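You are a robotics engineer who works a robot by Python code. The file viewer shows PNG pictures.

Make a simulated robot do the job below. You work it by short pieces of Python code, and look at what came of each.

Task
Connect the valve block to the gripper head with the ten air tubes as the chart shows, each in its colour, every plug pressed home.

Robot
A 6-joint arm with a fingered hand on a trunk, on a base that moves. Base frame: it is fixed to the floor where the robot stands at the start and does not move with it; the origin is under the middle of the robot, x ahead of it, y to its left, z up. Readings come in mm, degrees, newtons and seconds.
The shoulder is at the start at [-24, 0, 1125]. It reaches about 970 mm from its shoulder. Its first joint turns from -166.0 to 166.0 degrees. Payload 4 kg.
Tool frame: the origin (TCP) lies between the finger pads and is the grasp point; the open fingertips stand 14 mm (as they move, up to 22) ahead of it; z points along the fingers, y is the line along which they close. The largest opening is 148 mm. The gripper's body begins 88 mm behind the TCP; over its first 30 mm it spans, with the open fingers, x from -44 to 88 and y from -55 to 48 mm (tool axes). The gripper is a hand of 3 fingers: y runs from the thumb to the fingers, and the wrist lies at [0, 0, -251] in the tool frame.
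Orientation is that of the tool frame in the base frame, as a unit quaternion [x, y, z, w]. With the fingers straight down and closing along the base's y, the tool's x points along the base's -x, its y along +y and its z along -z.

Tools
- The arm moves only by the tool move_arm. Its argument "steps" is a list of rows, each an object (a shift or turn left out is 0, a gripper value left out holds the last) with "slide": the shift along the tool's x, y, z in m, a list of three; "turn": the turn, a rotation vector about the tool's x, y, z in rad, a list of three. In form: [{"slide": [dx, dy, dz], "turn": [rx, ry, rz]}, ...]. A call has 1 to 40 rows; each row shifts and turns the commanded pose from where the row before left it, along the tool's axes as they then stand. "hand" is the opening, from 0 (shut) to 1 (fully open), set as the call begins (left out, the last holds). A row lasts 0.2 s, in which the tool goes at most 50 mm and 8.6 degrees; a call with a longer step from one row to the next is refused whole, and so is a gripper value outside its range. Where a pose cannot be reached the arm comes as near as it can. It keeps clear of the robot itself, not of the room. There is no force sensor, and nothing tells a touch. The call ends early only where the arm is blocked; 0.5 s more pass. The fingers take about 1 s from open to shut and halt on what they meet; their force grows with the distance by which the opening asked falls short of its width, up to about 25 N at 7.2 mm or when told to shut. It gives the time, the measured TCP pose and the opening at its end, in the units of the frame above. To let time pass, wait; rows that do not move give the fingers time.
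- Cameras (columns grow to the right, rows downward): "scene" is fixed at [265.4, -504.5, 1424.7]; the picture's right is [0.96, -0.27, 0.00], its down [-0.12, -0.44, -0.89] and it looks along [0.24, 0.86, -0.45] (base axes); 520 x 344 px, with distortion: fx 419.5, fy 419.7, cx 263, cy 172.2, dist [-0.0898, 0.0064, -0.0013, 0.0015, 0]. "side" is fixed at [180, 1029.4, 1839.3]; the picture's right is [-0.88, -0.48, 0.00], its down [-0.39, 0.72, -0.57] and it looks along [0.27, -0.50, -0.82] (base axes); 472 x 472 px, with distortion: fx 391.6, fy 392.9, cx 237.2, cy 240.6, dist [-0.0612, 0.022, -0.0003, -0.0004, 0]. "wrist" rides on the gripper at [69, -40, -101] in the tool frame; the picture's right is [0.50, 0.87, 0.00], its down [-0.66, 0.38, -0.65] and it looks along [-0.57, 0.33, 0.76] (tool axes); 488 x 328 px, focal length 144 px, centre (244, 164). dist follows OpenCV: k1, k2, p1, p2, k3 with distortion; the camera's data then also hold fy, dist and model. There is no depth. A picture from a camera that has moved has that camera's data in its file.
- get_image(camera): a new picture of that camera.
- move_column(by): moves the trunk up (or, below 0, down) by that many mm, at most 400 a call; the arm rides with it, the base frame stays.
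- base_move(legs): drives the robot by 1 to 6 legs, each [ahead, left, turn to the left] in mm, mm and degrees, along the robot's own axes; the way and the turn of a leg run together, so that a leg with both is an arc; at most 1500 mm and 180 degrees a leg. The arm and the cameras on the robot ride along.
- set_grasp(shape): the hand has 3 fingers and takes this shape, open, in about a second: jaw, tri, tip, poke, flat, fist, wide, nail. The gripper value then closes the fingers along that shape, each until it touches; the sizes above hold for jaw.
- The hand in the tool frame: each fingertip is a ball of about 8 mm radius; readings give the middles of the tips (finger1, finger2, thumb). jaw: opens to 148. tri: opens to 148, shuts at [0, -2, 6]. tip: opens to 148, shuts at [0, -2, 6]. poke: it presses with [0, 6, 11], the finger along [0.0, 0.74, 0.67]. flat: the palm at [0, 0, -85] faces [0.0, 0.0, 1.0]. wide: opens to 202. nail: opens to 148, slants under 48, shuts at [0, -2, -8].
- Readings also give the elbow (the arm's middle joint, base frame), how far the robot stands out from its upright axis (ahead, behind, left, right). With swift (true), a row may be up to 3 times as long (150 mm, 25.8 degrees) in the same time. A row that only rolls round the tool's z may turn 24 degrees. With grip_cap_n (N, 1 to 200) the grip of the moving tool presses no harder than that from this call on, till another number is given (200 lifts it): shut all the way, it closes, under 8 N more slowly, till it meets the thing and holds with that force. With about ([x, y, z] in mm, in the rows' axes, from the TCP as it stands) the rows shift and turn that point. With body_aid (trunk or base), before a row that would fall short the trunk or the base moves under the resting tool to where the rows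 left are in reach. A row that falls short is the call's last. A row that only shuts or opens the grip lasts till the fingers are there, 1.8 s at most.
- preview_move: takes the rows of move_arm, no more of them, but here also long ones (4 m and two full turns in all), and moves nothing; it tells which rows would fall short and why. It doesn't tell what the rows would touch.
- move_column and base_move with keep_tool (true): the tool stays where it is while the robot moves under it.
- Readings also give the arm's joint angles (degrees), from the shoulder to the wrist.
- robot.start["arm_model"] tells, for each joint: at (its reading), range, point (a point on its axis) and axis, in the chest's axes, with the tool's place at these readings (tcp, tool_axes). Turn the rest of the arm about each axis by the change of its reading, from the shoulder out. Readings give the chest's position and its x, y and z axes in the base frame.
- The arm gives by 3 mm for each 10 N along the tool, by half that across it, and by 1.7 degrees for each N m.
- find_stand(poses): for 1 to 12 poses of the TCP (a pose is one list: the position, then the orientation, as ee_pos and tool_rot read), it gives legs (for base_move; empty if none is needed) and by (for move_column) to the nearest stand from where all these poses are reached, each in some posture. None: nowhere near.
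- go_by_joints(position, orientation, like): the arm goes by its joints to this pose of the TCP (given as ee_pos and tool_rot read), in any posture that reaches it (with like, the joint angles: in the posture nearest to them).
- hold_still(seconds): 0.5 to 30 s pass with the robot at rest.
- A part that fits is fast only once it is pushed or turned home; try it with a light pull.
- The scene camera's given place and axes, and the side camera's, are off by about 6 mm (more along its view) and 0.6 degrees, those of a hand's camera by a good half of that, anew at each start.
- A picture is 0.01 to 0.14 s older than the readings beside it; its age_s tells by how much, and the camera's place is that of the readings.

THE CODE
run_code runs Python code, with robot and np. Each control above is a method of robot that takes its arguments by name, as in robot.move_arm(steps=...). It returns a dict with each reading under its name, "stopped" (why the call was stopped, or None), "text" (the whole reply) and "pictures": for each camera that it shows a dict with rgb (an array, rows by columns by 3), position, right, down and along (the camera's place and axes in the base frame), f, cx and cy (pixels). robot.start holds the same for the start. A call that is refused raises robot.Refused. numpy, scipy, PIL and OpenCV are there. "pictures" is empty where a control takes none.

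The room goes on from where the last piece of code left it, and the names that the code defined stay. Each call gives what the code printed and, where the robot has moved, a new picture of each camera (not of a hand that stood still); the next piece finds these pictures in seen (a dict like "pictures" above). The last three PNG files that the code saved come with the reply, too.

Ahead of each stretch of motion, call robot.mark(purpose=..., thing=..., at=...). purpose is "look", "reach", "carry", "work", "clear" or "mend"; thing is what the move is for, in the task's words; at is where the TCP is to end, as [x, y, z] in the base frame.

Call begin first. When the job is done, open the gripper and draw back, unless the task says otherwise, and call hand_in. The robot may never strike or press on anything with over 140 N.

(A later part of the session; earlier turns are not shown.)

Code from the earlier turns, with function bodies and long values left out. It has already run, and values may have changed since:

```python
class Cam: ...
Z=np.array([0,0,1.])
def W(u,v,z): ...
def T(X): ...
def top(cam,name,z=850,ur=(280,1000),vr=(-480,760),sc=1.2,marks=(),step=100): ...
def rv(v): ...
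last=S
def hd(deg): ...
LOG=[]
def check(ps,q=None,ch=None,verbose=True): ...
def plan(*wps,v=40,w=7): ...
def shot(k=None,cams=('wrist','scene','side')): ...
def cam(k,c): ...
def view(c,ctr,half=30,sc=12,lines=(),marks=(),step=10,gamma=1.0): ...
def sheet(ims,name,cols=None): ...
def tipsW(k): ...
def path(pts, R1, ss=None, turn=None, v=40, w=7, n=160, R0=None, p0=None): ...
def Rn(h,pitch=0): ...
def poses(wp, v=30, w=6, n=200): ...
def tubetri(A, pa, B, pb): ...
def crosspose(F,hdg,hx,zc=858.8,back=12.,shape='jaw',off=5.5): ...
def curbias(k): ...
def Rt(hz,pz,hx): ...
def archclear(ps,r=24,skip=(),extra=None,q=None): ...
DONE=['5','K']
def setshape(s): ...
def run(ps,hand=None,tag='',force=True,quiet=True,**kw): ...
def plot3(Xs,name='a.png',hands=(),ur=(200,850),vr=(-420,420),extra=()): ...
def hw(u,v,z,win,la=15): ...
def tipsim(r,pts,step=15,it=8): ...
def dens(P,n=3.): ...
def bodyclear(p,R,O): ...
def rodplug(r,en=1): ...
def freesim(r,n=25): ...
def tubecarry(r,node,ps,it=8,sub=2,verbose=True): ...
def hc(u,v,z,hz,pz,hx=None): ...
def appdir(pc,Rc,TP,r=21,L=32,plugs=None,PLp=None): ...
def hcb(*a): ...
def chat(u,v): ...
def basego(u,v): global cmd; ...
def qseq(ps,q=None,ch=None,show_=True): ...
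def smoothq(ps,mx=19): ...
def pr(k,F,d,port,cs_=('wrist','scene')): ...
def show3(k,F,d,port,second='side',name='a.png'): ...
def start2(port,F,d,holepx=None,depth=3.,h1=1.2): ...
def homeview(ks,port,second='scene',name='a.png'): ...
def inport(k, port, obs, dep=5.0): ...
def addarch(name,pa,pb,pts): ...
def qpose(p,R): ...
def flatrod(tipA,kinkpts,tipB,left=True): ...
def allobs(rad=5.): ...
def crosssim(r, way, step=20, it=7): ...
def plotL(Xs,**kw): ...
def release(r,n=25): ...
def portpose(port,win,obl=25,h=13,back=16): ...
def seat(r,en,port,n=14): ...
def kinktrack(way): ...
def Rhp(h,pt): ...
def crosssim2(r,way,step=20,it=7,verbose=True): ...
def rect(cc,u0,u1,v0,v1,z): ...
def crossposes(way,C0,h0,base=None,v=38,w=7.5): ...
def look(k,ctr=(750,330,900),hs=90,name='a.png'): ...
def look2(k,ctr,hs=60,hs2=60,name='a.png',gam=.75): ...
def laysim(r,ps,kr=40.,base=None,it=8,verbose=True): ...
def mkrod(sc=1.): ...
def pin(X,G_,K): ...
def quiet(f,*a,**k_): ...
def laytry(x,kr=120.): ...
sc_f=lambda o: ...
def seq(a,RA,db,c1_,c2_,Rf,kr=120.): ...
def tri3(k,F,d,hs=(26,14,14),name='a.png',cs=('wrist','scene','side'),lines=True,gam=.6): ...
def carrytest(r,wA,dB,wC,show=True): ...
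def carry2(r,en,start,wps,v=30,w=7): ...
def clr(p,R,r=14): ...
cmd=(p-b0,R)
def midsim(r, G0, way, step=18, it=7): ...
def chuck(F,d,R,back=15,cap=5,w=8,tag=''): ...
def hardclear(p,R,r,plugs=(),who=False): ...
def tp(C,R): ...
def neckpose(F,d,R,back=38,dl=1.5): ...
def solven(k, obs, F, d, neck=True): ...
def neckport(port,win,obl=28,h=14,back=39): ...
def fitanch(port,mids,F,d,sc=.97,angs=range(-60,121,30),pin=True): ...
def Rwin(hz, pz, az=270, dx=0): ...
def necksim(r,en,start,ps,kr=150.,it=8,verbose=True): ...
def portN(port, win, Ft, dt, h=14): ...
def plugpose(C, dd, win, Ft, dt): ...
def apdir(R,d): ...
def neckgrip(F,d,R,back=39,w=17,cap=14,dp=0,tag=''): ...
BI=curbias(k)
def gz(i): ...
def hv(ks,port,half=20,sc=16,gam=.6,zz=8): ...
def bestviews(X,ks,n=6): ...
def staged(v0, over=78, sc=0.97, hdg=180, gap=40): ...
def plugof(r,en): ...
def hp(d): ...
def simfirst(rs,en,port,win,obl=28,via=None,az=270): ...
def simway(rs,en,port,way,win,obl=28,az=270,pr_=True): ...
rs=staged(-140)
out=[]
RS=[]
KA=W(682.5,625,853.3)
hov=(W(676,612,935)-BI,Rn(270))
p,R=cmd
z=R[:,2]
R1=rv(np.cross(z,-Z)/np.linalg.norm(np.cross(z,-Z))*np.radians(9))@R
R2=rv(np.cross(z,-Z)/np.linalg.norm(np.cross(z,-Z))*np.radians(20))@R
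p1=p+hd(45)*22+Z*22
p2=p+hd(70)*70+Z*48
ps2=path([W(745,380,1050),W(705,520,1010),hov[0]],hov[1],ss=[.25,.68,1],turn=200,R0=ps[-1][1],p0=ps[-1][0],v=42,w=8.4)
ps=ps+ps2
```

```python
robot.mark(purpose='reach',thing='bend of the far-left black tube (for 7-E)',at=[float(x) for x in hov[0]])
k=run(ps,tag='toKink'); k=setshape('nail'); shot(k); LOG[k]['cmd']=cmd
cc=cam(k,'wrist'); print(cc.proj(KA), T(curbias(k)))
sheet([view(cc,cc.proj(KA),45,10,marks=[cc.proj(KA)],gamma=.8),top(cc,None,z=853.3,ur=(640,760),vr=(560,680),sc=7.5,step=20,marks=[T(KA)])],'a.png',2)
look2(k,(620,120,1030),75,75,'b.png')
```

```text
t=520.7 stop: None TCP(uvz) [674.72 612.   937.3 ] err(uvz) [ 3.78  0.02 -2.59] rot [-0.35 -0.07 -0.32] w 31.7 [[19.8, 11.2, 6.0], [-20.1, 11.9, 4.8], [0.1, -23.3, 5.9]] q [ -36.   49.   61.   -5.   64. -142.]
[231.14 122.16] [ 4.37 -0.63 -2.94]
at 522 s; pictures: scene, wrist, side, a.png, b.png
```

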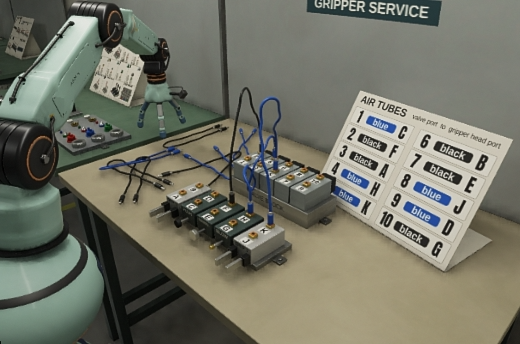

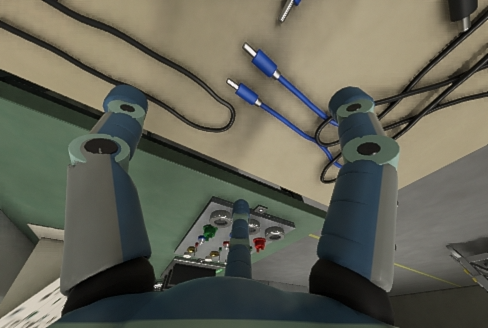

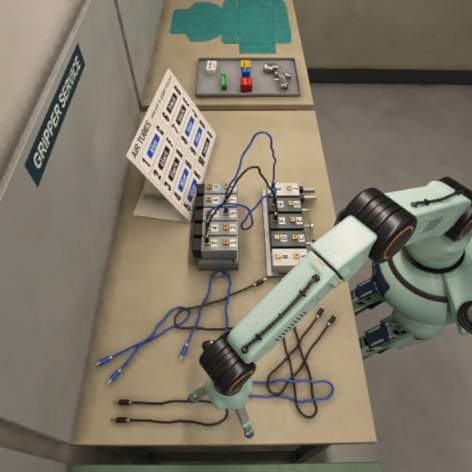

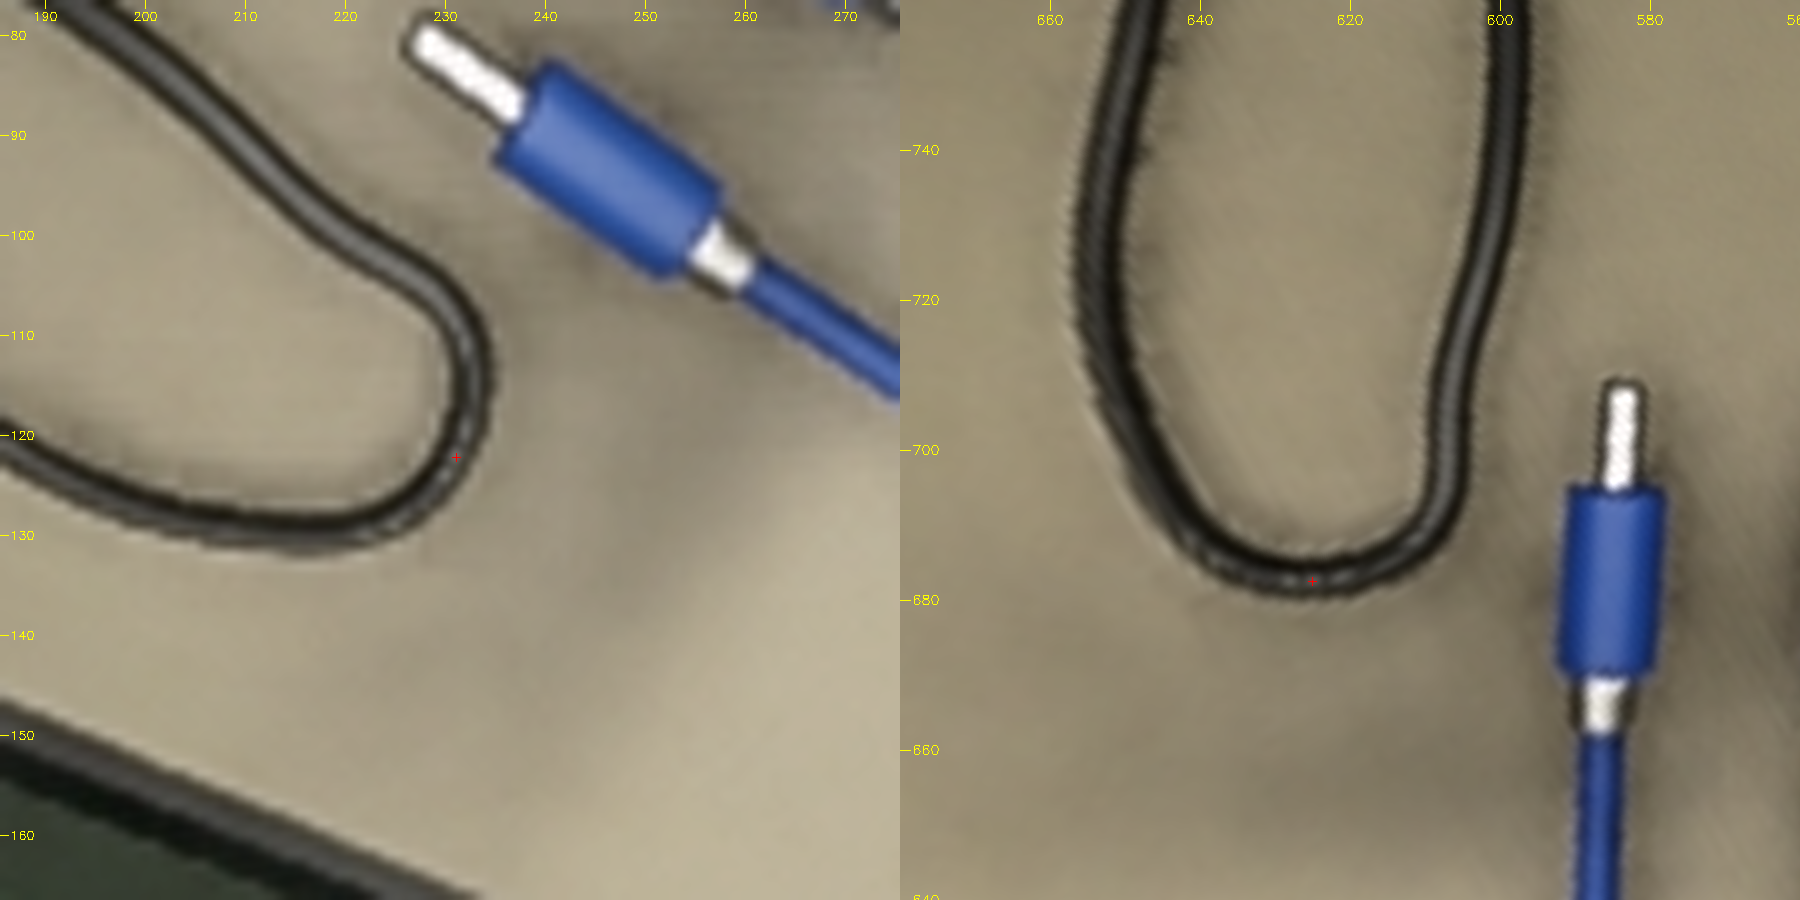

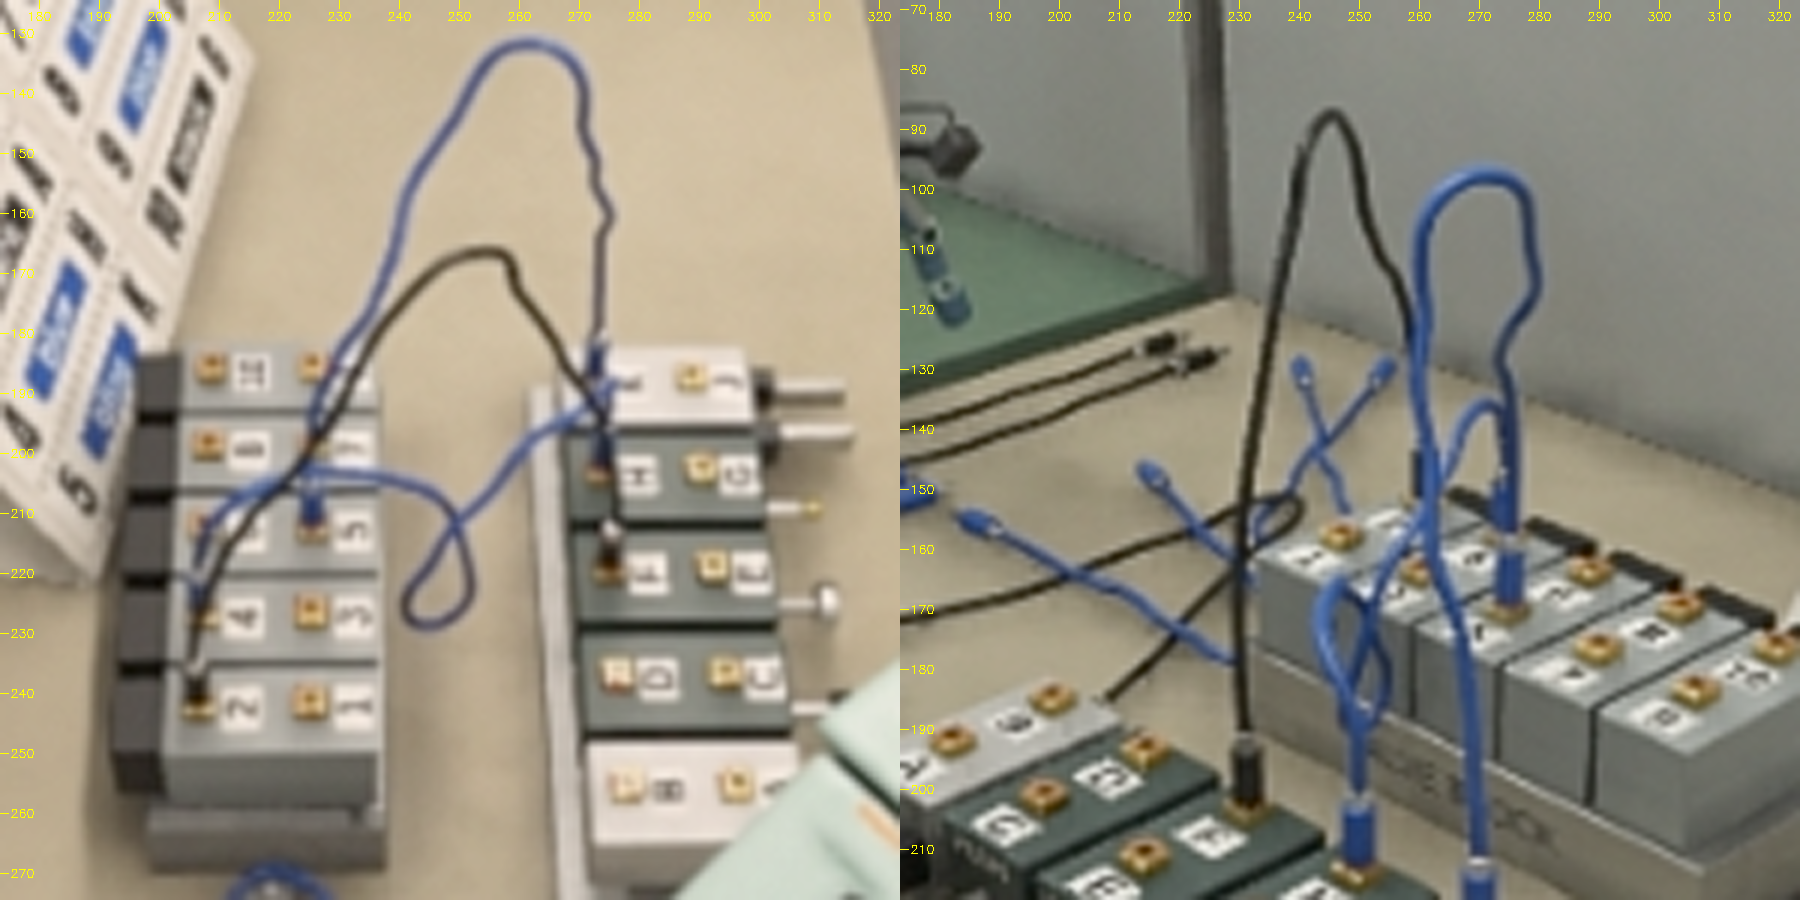

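```python
Xa=tubetri(cam(k,'scene'),[(230.5,170),(231,150),(235,125),(240,97),(245.5,88),(250,97),(253,110),(258,122)],cam(k,'side'),[(275.5,212),(275,196),(268,183),(260,173),(258,168),(253,166.5),(246,169),(236,180),(226,199),(213,216),(207,228),(206,236)])
BI=curbias(k)*.5+BI*.5
KA=W(682.7,626,853.3)
g=crosspose(KA,90,270,854.5,back=0,shape='nail',off=3.); print(T(g[0]),np.round(g[1],2))
ps=plan((g[0]+Z*18,g[1]),v=14)
k=run(ps,hand=20/148,tag='hoverKink'); print(last['fingertips'],T(tipsW(k)).round(1))
cc=cam(k,'wrist')
sheet([view(cc,cc.proj(KA),45,10,marks=[cc.proj(KA)],gamma=.8),top(cc,None,z=853.3,ur=(640,760),vr=(560,680),sc=7.5,step=20,marks=[T(KA)]+list(T(tipsW(k))))],'a.png',2)
```

```text
(230.5, 170) [544. 102. 994.] 0.0
(231, 150) [ 553.  107. 1040.] 0.1
(235, 125) [ 574.  115. 1093.] 0.2
(240, 97) [ 726.  268. 1094.] 0.1
(245.5, 88) [ 626.  134. 1164.] 0.0
(250, 97) [ 663.  160. 1130.] 0.1
(253, 110) [ 685.  173. 1088.] 0.0
(258, 122) [ 603.   70. 1104.] 0.1
[674.99 626.3  850.42] [[ 0.49 -0.87  0.  ]
 [-0.87 -0.49  0.  ]
 [ 0.    0.   -1.  ]]
t=523.5 stop: None TCP(uvz) [680.5  626.18 864.3 ] err(uvz) [ 5.51 -0.12 -4.12] rot [-0.35 -0.07 -0.38] w 39.5 [[17.6, 10.4, -7.8], [-17.1, 9.5, -6.9], [0.3, -29.3, -8.2]] q [ -37.   58.   57.   -6.   60. -141.]
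[[17.6, 10.4, -7.8], [-17.1, 9.5, -6.9], [0.3, -29.3, -8.2]] [[669.8 609.3 872.2]
 [670.9 644.  871.1]
 [709.6 626.4 872.5]]
at 524 s; pictures: scene, wrist, side, a.png
```

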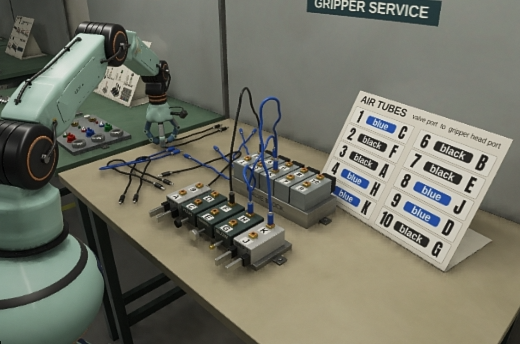

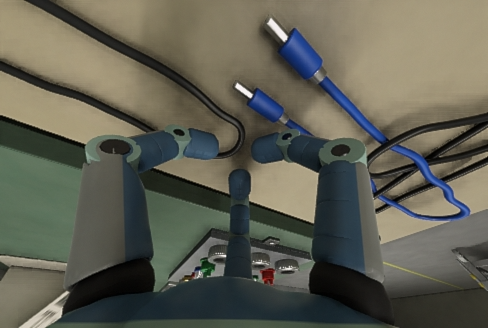

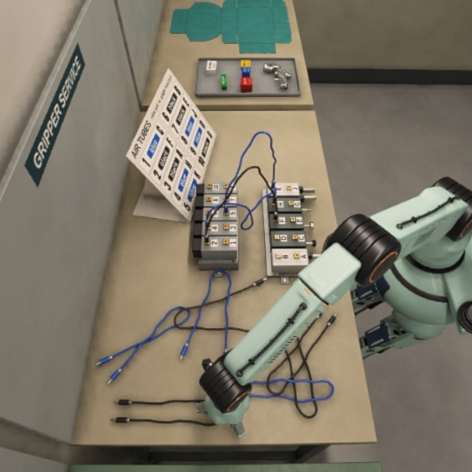

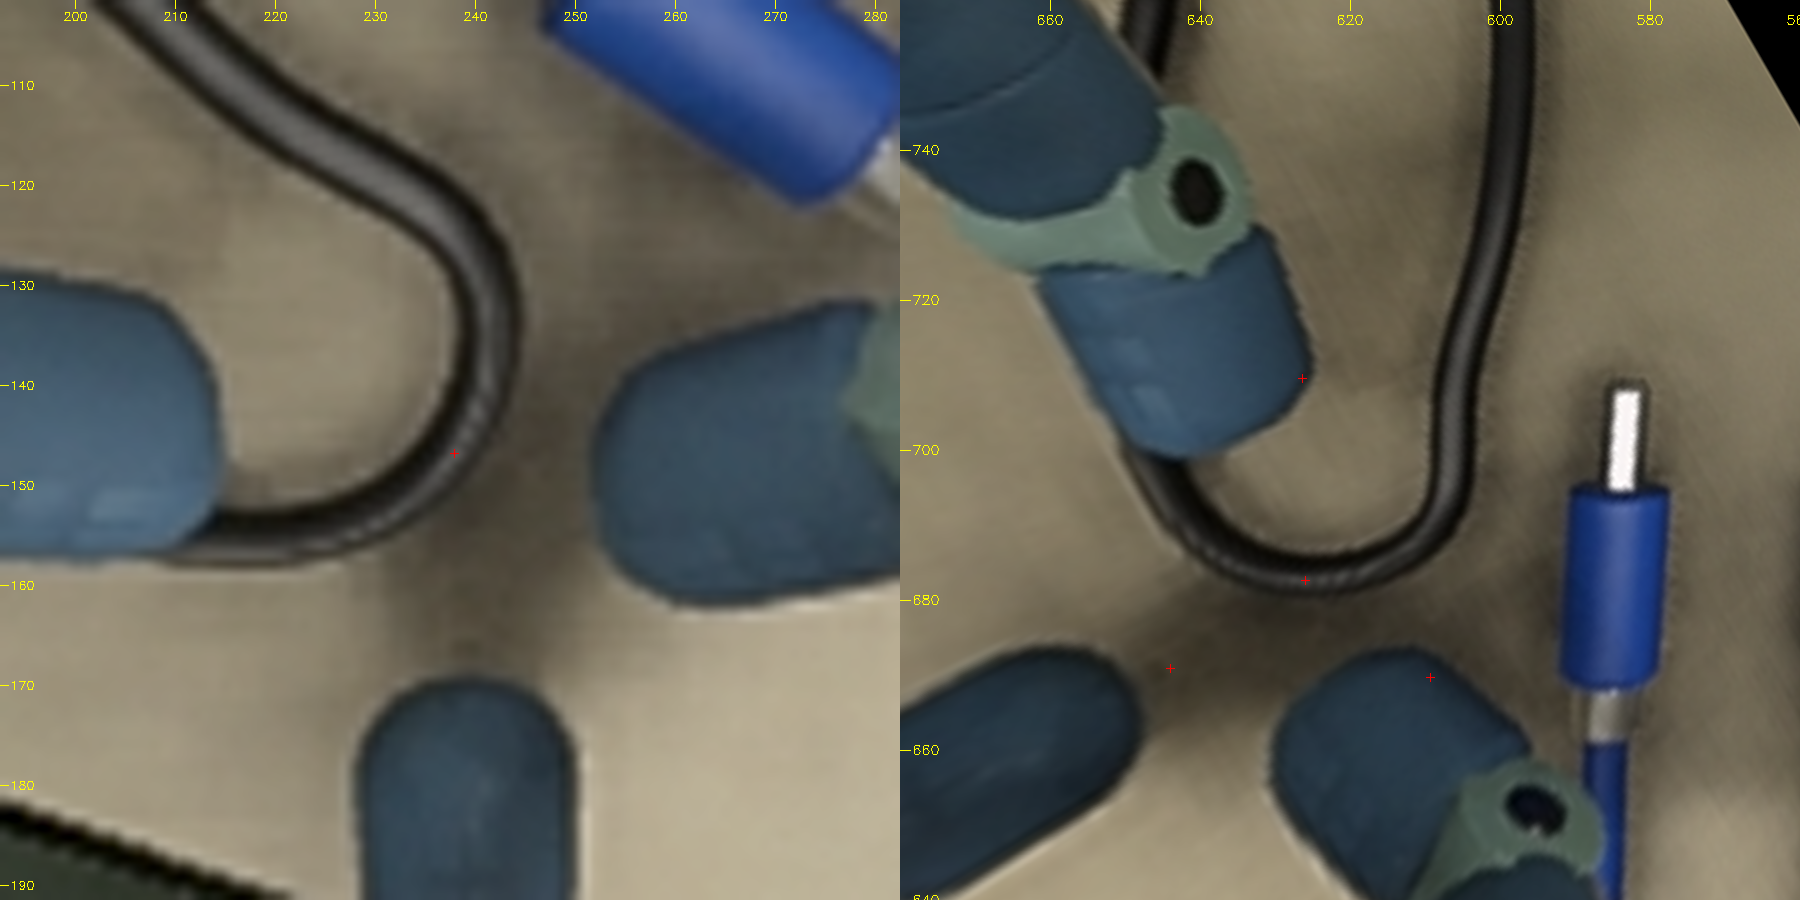

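```python
for i in (174,175,176,177): print(LOG[i]['tag'],LOG[i]['r']['grip_width'],LOG[i]['r']['fingertips'],T(tipsW(i))[:,2].round(1) if 'wrist' in LOG[i]['pics'] else '')
addarch('2F','F','2',[(544,102,994),(553,107,1040),(574,115,1093),(600,124,1140),(626,134,1164),(663,160,1130),(685,173,1088),(722,193,1030)])
r=robot.get_image(camera='wrist'); print(r.get('fingertips'),r.get('grip_width'))
```

```text
hover4a 32.5 [[20.9, 12.1, -8.3], [-20.2, 12.7, -8.3], [-0.5, -23.8, -8.3]] [872.9 872.9 873. ]
downN 32.7 [[19.4, 12.2, -7.5], [-19.7, 12.2, -9.2], [-0.5, -23.8, -8.3]] [857.5 859.1 858.2]
shutN 18.4 [[14.0, 7.9, -9.8], [-13.8, 6.6, -8.6], [-0.6, -15.9, -9.9]] [858.5 857.2 858.5]
liftN 18.0 [[14.0, 7.9, -9.8], [-13.8, 6.6, -8.6], [0.2, -17.0, -9.0]] [873.2 872.  872.4]
2F length 476
None None
at 524 s; pictures: none, as the robot has not moved
```

```python
c1=Cam(r['pictures']['wrist']); c0=cam(k,'wrist')
sheet([view(c0,(235,150),60,8),view(c1,(235,150),60,8)],'a.png',2); print(r['text'][:600])
```

```text
taken
at 524 s; pictures: a.png
```

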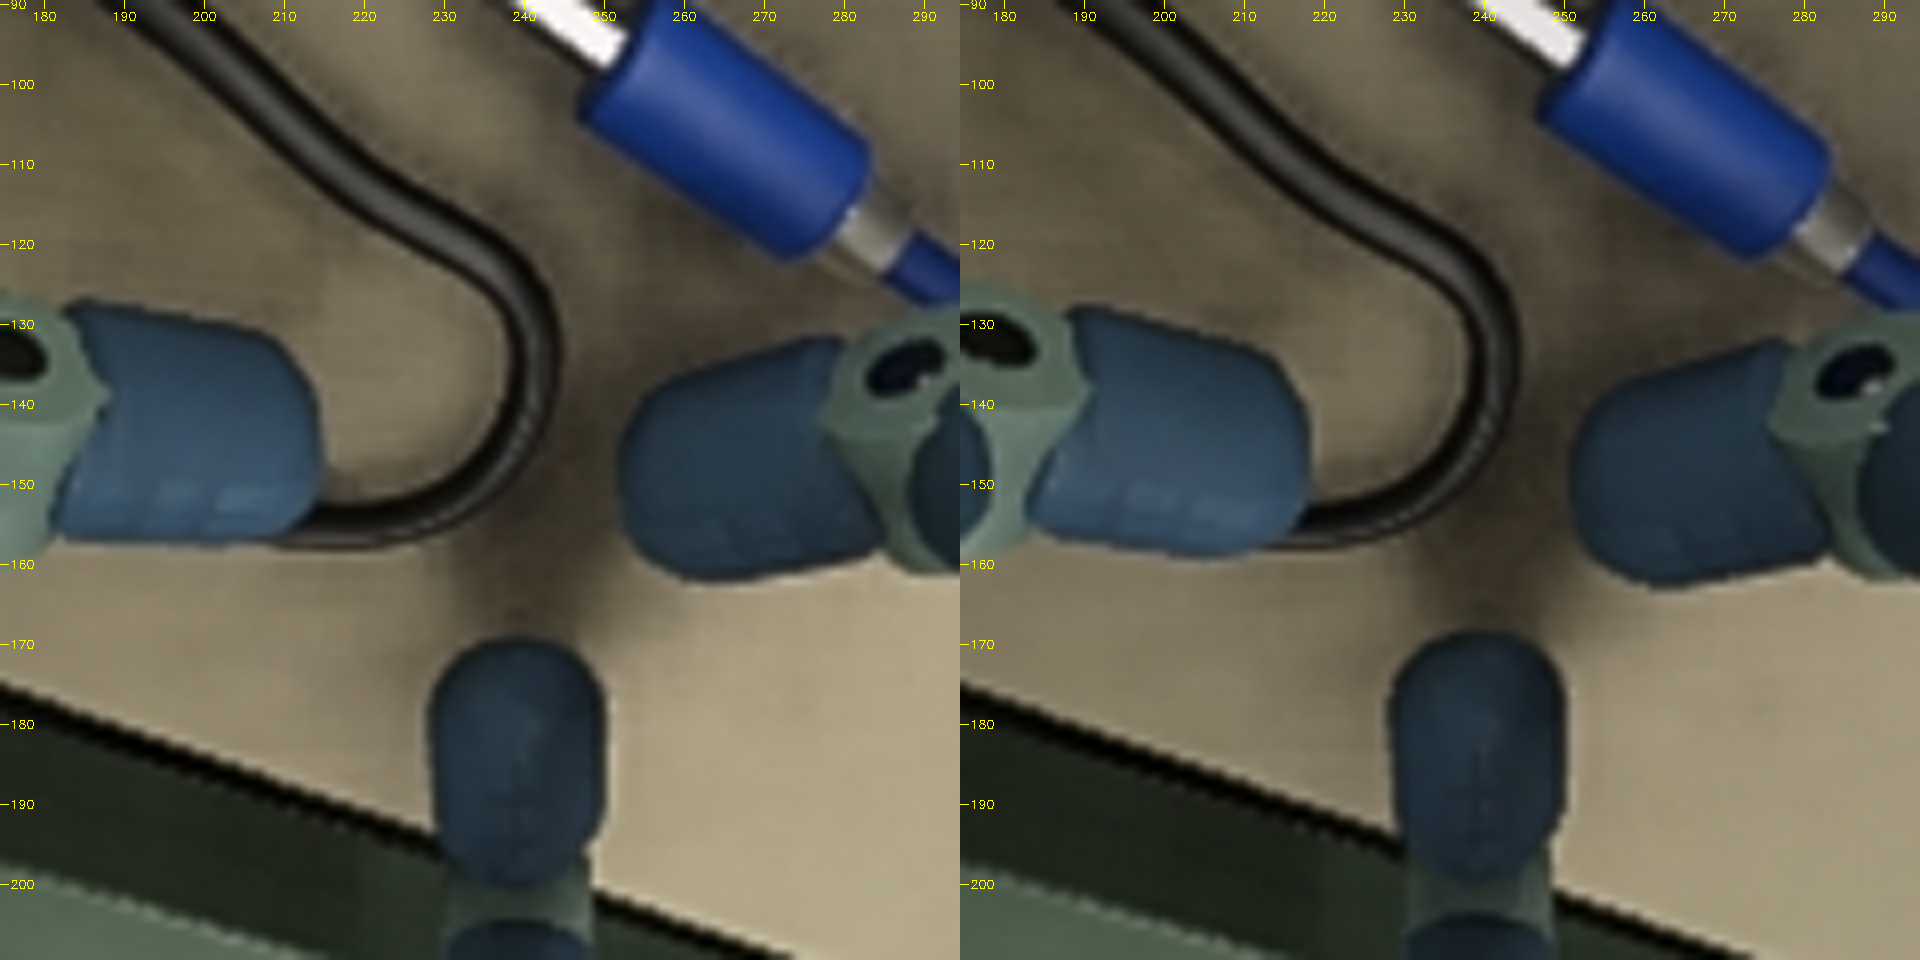

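```python
BI=curbias(k); g=crosspose(KA,90,270,854.5,back=0,shape='nail',off=3.)
k1=run(plan(g,v=6),tag='downK'); print(last['fingertips'],T(tipsW(k1)).round(1))
if last['grip_width']<28:
    k2=run([cmd]*4,hand=0,tag='shutK',grip_cap_n=5); print(last['fingertips'],T(tipsW(k2)).round(1))
    k=k2
    cc=cam(k,'wrist')
    sheet([view(cam(k1,'wrist'),(238,150),45,10,gamma=.8),view(cc,(238,150),45,10,gamma=.8)],'a.png',2)
```

```text
t=524.9 stop: None TCP(uvz) [680.17 625.8  847.8 ] err(uvz) [ 5.76  0.3  -2.79] rot [-0.26 -0.02 -0.38] w 19.7 [[15.0, 8.5, -7.6], [-15.0, 9.8, -8.0], [0.3, -17.6, -8.4]] q [ -37.   59.   57.   -6.   58. -141.]
[[15.0, 8.5, -7.6], [-15.0, 9.8, -8.0], [0.3, -17.6, -8.4]] [[671.2 611.1 856.3]
 [670.1 641.1 856.6]
 [697.4 625.6 857.1]]
t=526.4 stop: None TCP(uvz) [679.58 627.62 850.7 ] err(uvz) [5.17 2.12 0.11] rot [-0.3  -0.17 -0.38] w 2.5 [[9.0, 4.7, -6.9], [-8.7, 4.2, -6.7], [-0.1, -10.2, -7.1]] q [ -37.   59.   57.   -6.   58. -141.]
[[9.0, 4.7, -6.9], [-8.7, 4.2, -6.7], [-0.1, -10.2, -7.1]] [[674.9 616.8 857.1]
 [675.5 634.5 856.9]
 [689.8 625.8 857.3]]
at 526 s; pictures: scene, wrist, side, a.png
```

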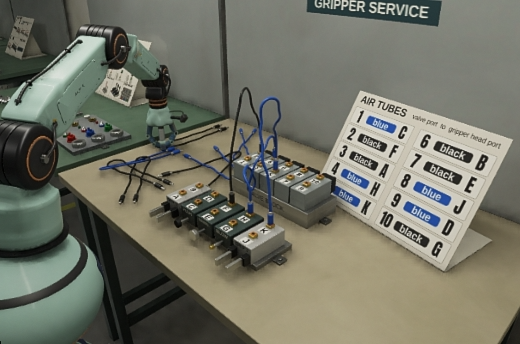

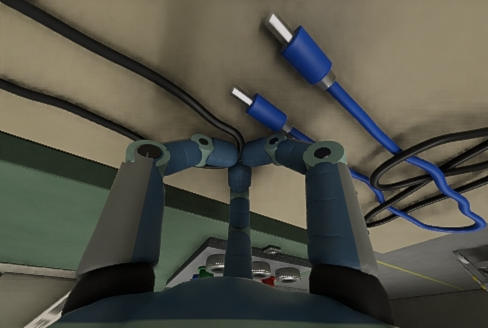

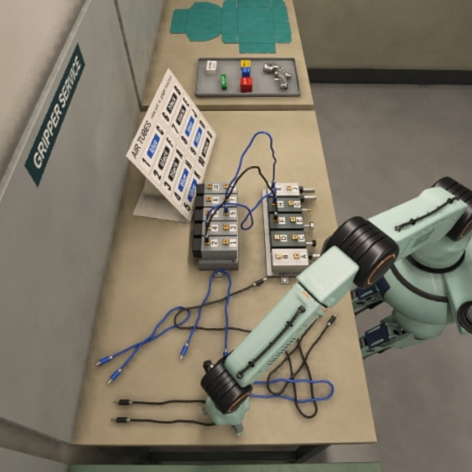

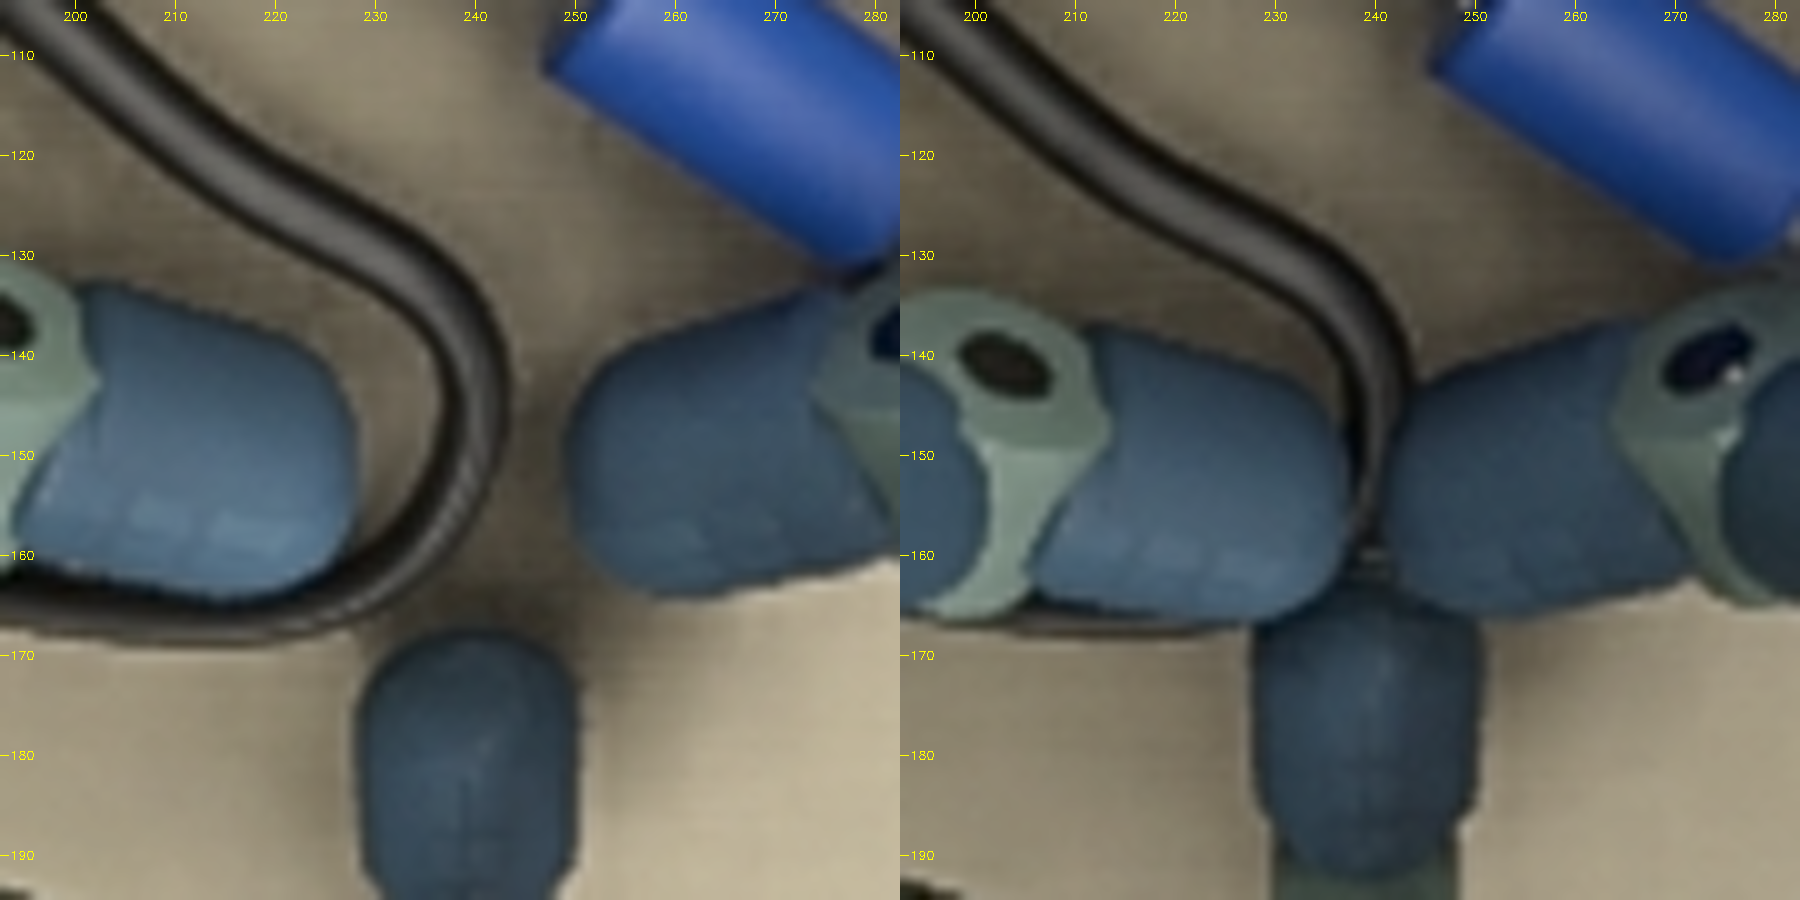

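```python
robot.mark(purpose='carry',thing='black tube for 7-E to the front edge of the table',at=[float(x) for x in W(540,-140,860)])
p,R=cmd; k=run([(p+Z*t,R) for t in (8,16,24,34)],tag='liftK'); print(last['fingertips'])
sheet([view(cam(k,'wrist'),(238,150),45,10,gamma=.8),view(cam(k,'scene'),cam(k,'scene').proj(KA+Z*20),30,15,gamma=.8)],'a.png',2)
```

```text
t=527.6 stop: None TCP(uvz) [679.93 627.42 881.5 ] err(uvz) [ 5.52  1.92 -3.09] rot [-0.26 -0.02 -0.38] w 1.8 [[9.9, 6.3, -7.1], [-8.7, 4.2, -6.7], [-0.1, -10.2, -7.1]] q [ -37.   56.   57.   -5.   61. -141.]
[[9.9, 6.3, -7.1], [-8.7, 4.2, -6.7], [-0.1, -10.2, -7.1]]
at 528 s; pictures: scene, wrist, side, a.png
```

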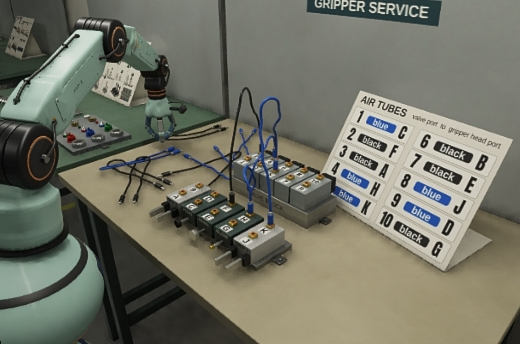

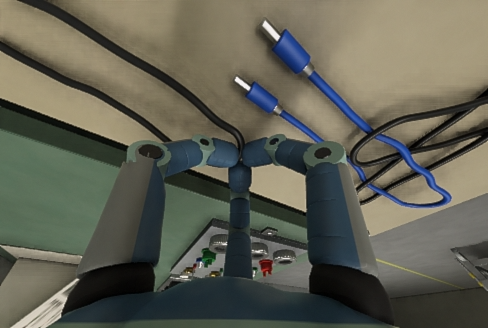

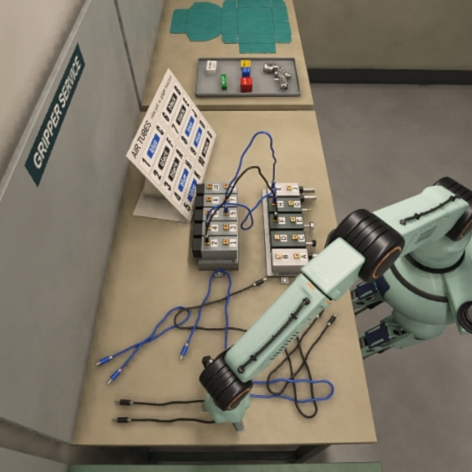

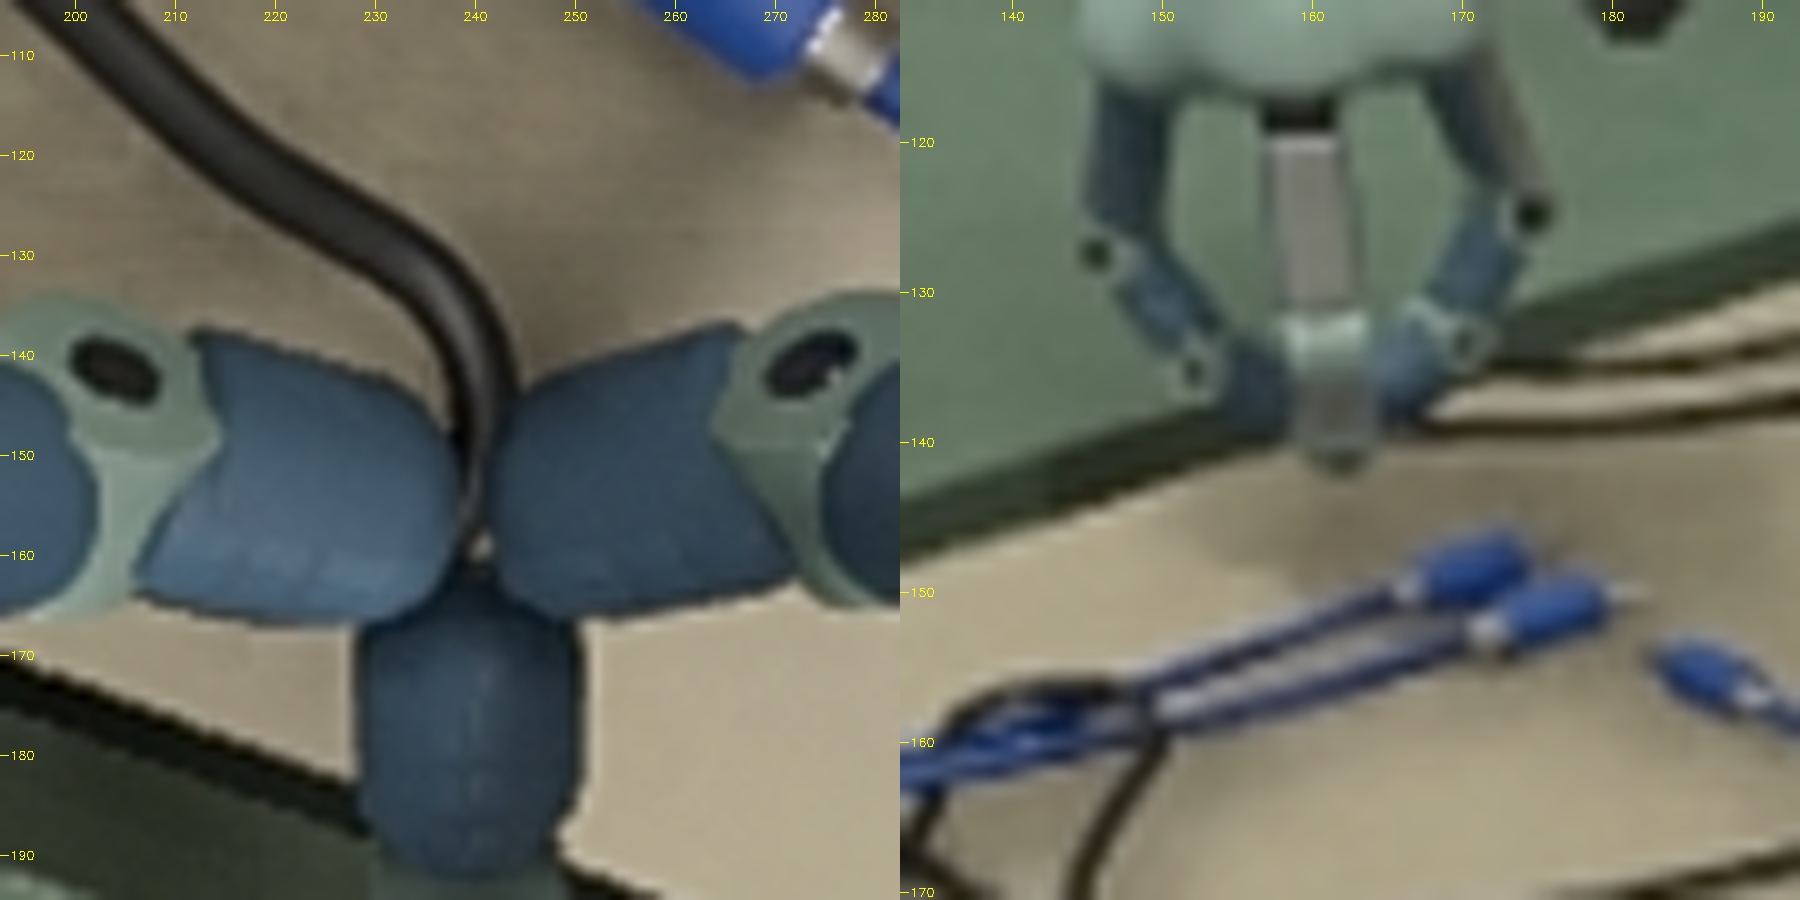

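```python
ps=path([W(678,618,990),W(640,580,1110),W(570,510,1180)],Rn(270-50),ss=[0,.15,1],turn=-50,v=34,w=6)
print(len(ps)); check(ps)
k=run(ps,tag='hangK'); print(last['fingertips'])
look2(k,(600,500,1030),90,90,'a.png')
sheet([view(cam(k,'wrist'),(238,150),45,10,gamma=.8),view(cam(k-1,'wrist'),(238,150),45,10,gamma=.8)],'b.png',2)
```

```text
16
rows 16 ik True margin 30 maxdq 6 min|j5| 62 clear 67 table:fing q [-36.  14.  81.  -5.  79. -93.]
t=531.2 stop: None TCP(uvz) [ 574.57  511.79 1175.  ] err(uvz) [ 4.57  1.79 -5.  ] rot [-0.11 -0.01 -0.17] w 1.7 [[9.9, 6.3, -7.1], [-8.0, 6.2, -7.0], [-0.1, -10.2, -7.1]] q [-36.  15.  81.  -5.  78. -93.]
[[9.9, 6.3, -7.1], [-8.0, 6.2, -7.0], [-0.1, -10.2, -7.1]]
at 531 s; pictures: scene, wrist, side, a.png, b.png
```

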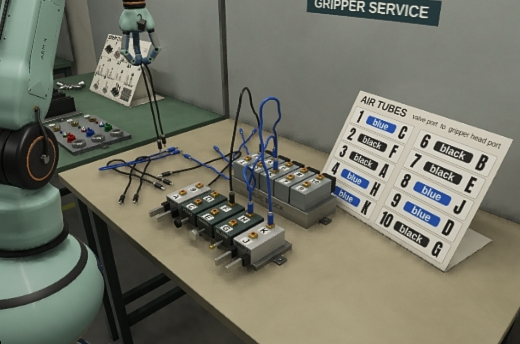

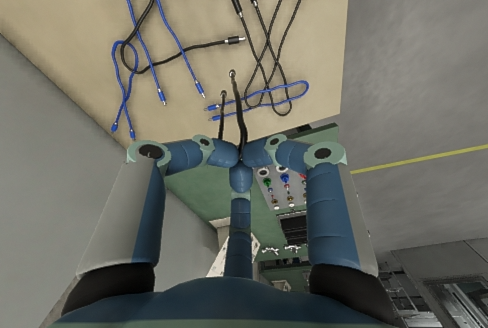

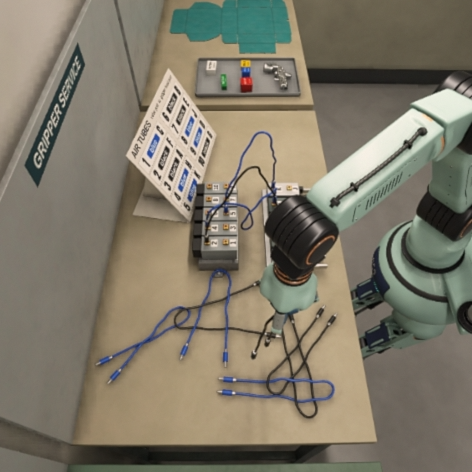

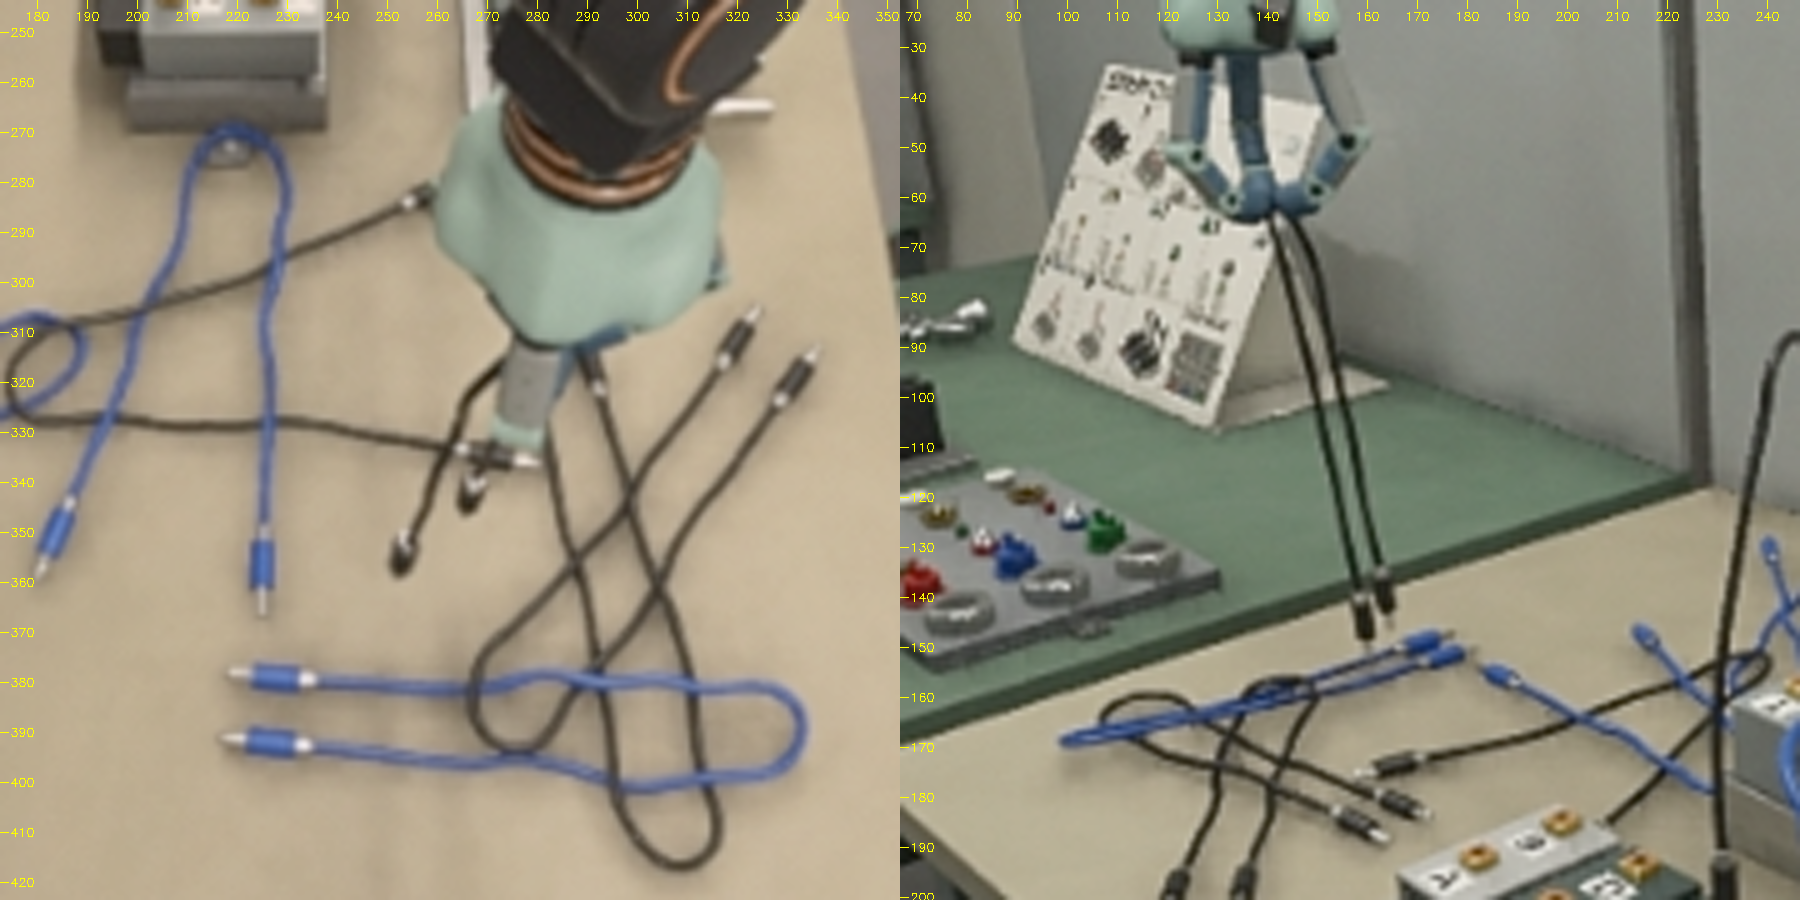

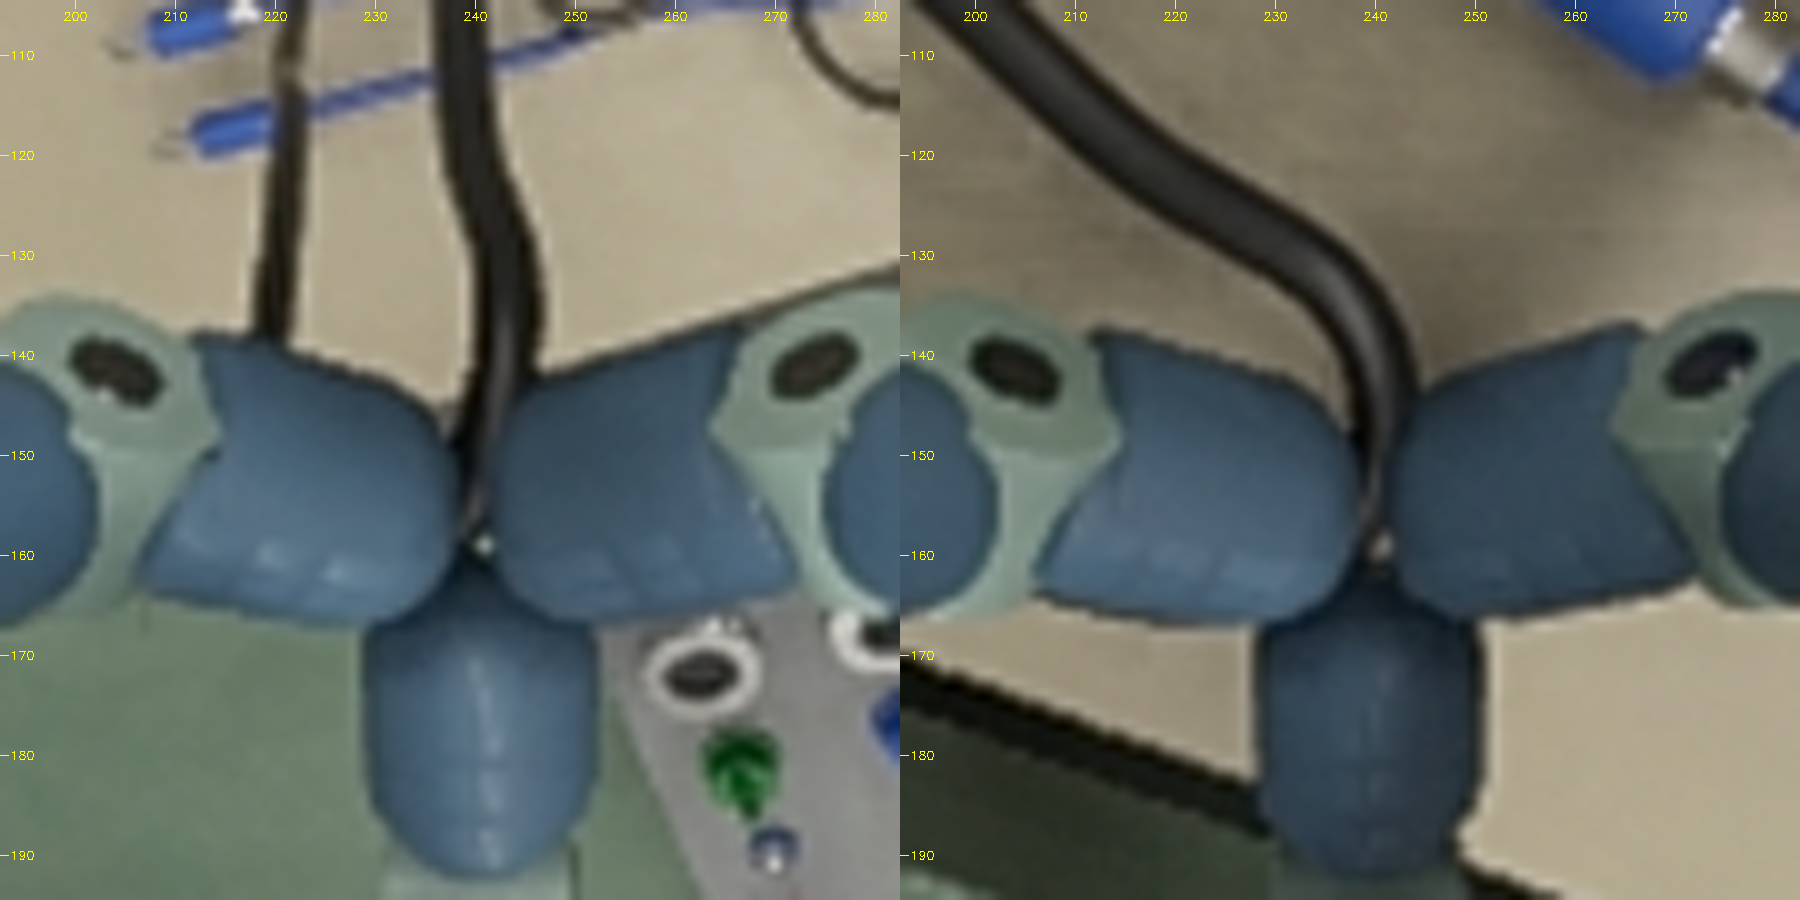

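```python
ps=path([W(545,420,1205),W(520,335,1215)],Rn(160),ss=[.5,1],turn=-60,v=30,w=7)
check(ps); print(archclear(ps,10))
k=run(ps,tag='carryK'); print(last['fingertips'])
if last['fingertips'][2][1]<-9.2:
    k=basego(40,-60); print(last['fingertips'],T(cmd[0]))
look2(k,(420,40,1030),90,90,'a.png')
```

```text
rows 11 ik True margin 36 maxdq 5 min|j5| 78 clear 317 valve:fing q [-18.  -6. 100.  -2.  78. -52.]
[301, 293, 277, 263, 250, 238, 227, 217, 209, 205, 204]
t=535.2 stop: None TCP(uvz) [ 523.1   336.91 1212.3 ] err(uvz) [ 3.1   1.91 -2.7 ] rot [-0.15 -0.06 -0.24] w 1.5 [[9.9, 6.3, -7.1], [-8.0, 6.2, -7.0], [-0.1, -10.2, -7.1]] q [-18.  -5. 100.  -2.  78. -52.]
[[9.9, 6.3, -7.1], [-8.0, 6.2, -7.0], [-0.1, -10.2, -7.1]]
t=538.8 stop: None TCP(uvz) [ 396.62   49.2  1212.  ] err(uvz) [-123.38 -285.8    -3.  ] rot [-0.1   0.05  0.46] w 1.4 [[9.9, 6.3, -7.1], [-8.0, 6.2, -7.0], [-0.1, -10.2, -7.1]] q [-18.  -5. 100.  -2.  78. -52.]
base [ 37.61 -56.2 ] 29.3 [423.0, 278.0, 363.0, 260.0] [16.4, -60.4, 1130.2]
[[9.9, 6.3, -7.1], [-8.0, 6.2, -7.0], [-0.1, -10.2, -7.1]] [ 392.7    47.34 1215.27]
at 539 s; pictures: scene, wrist, side, a.png
```

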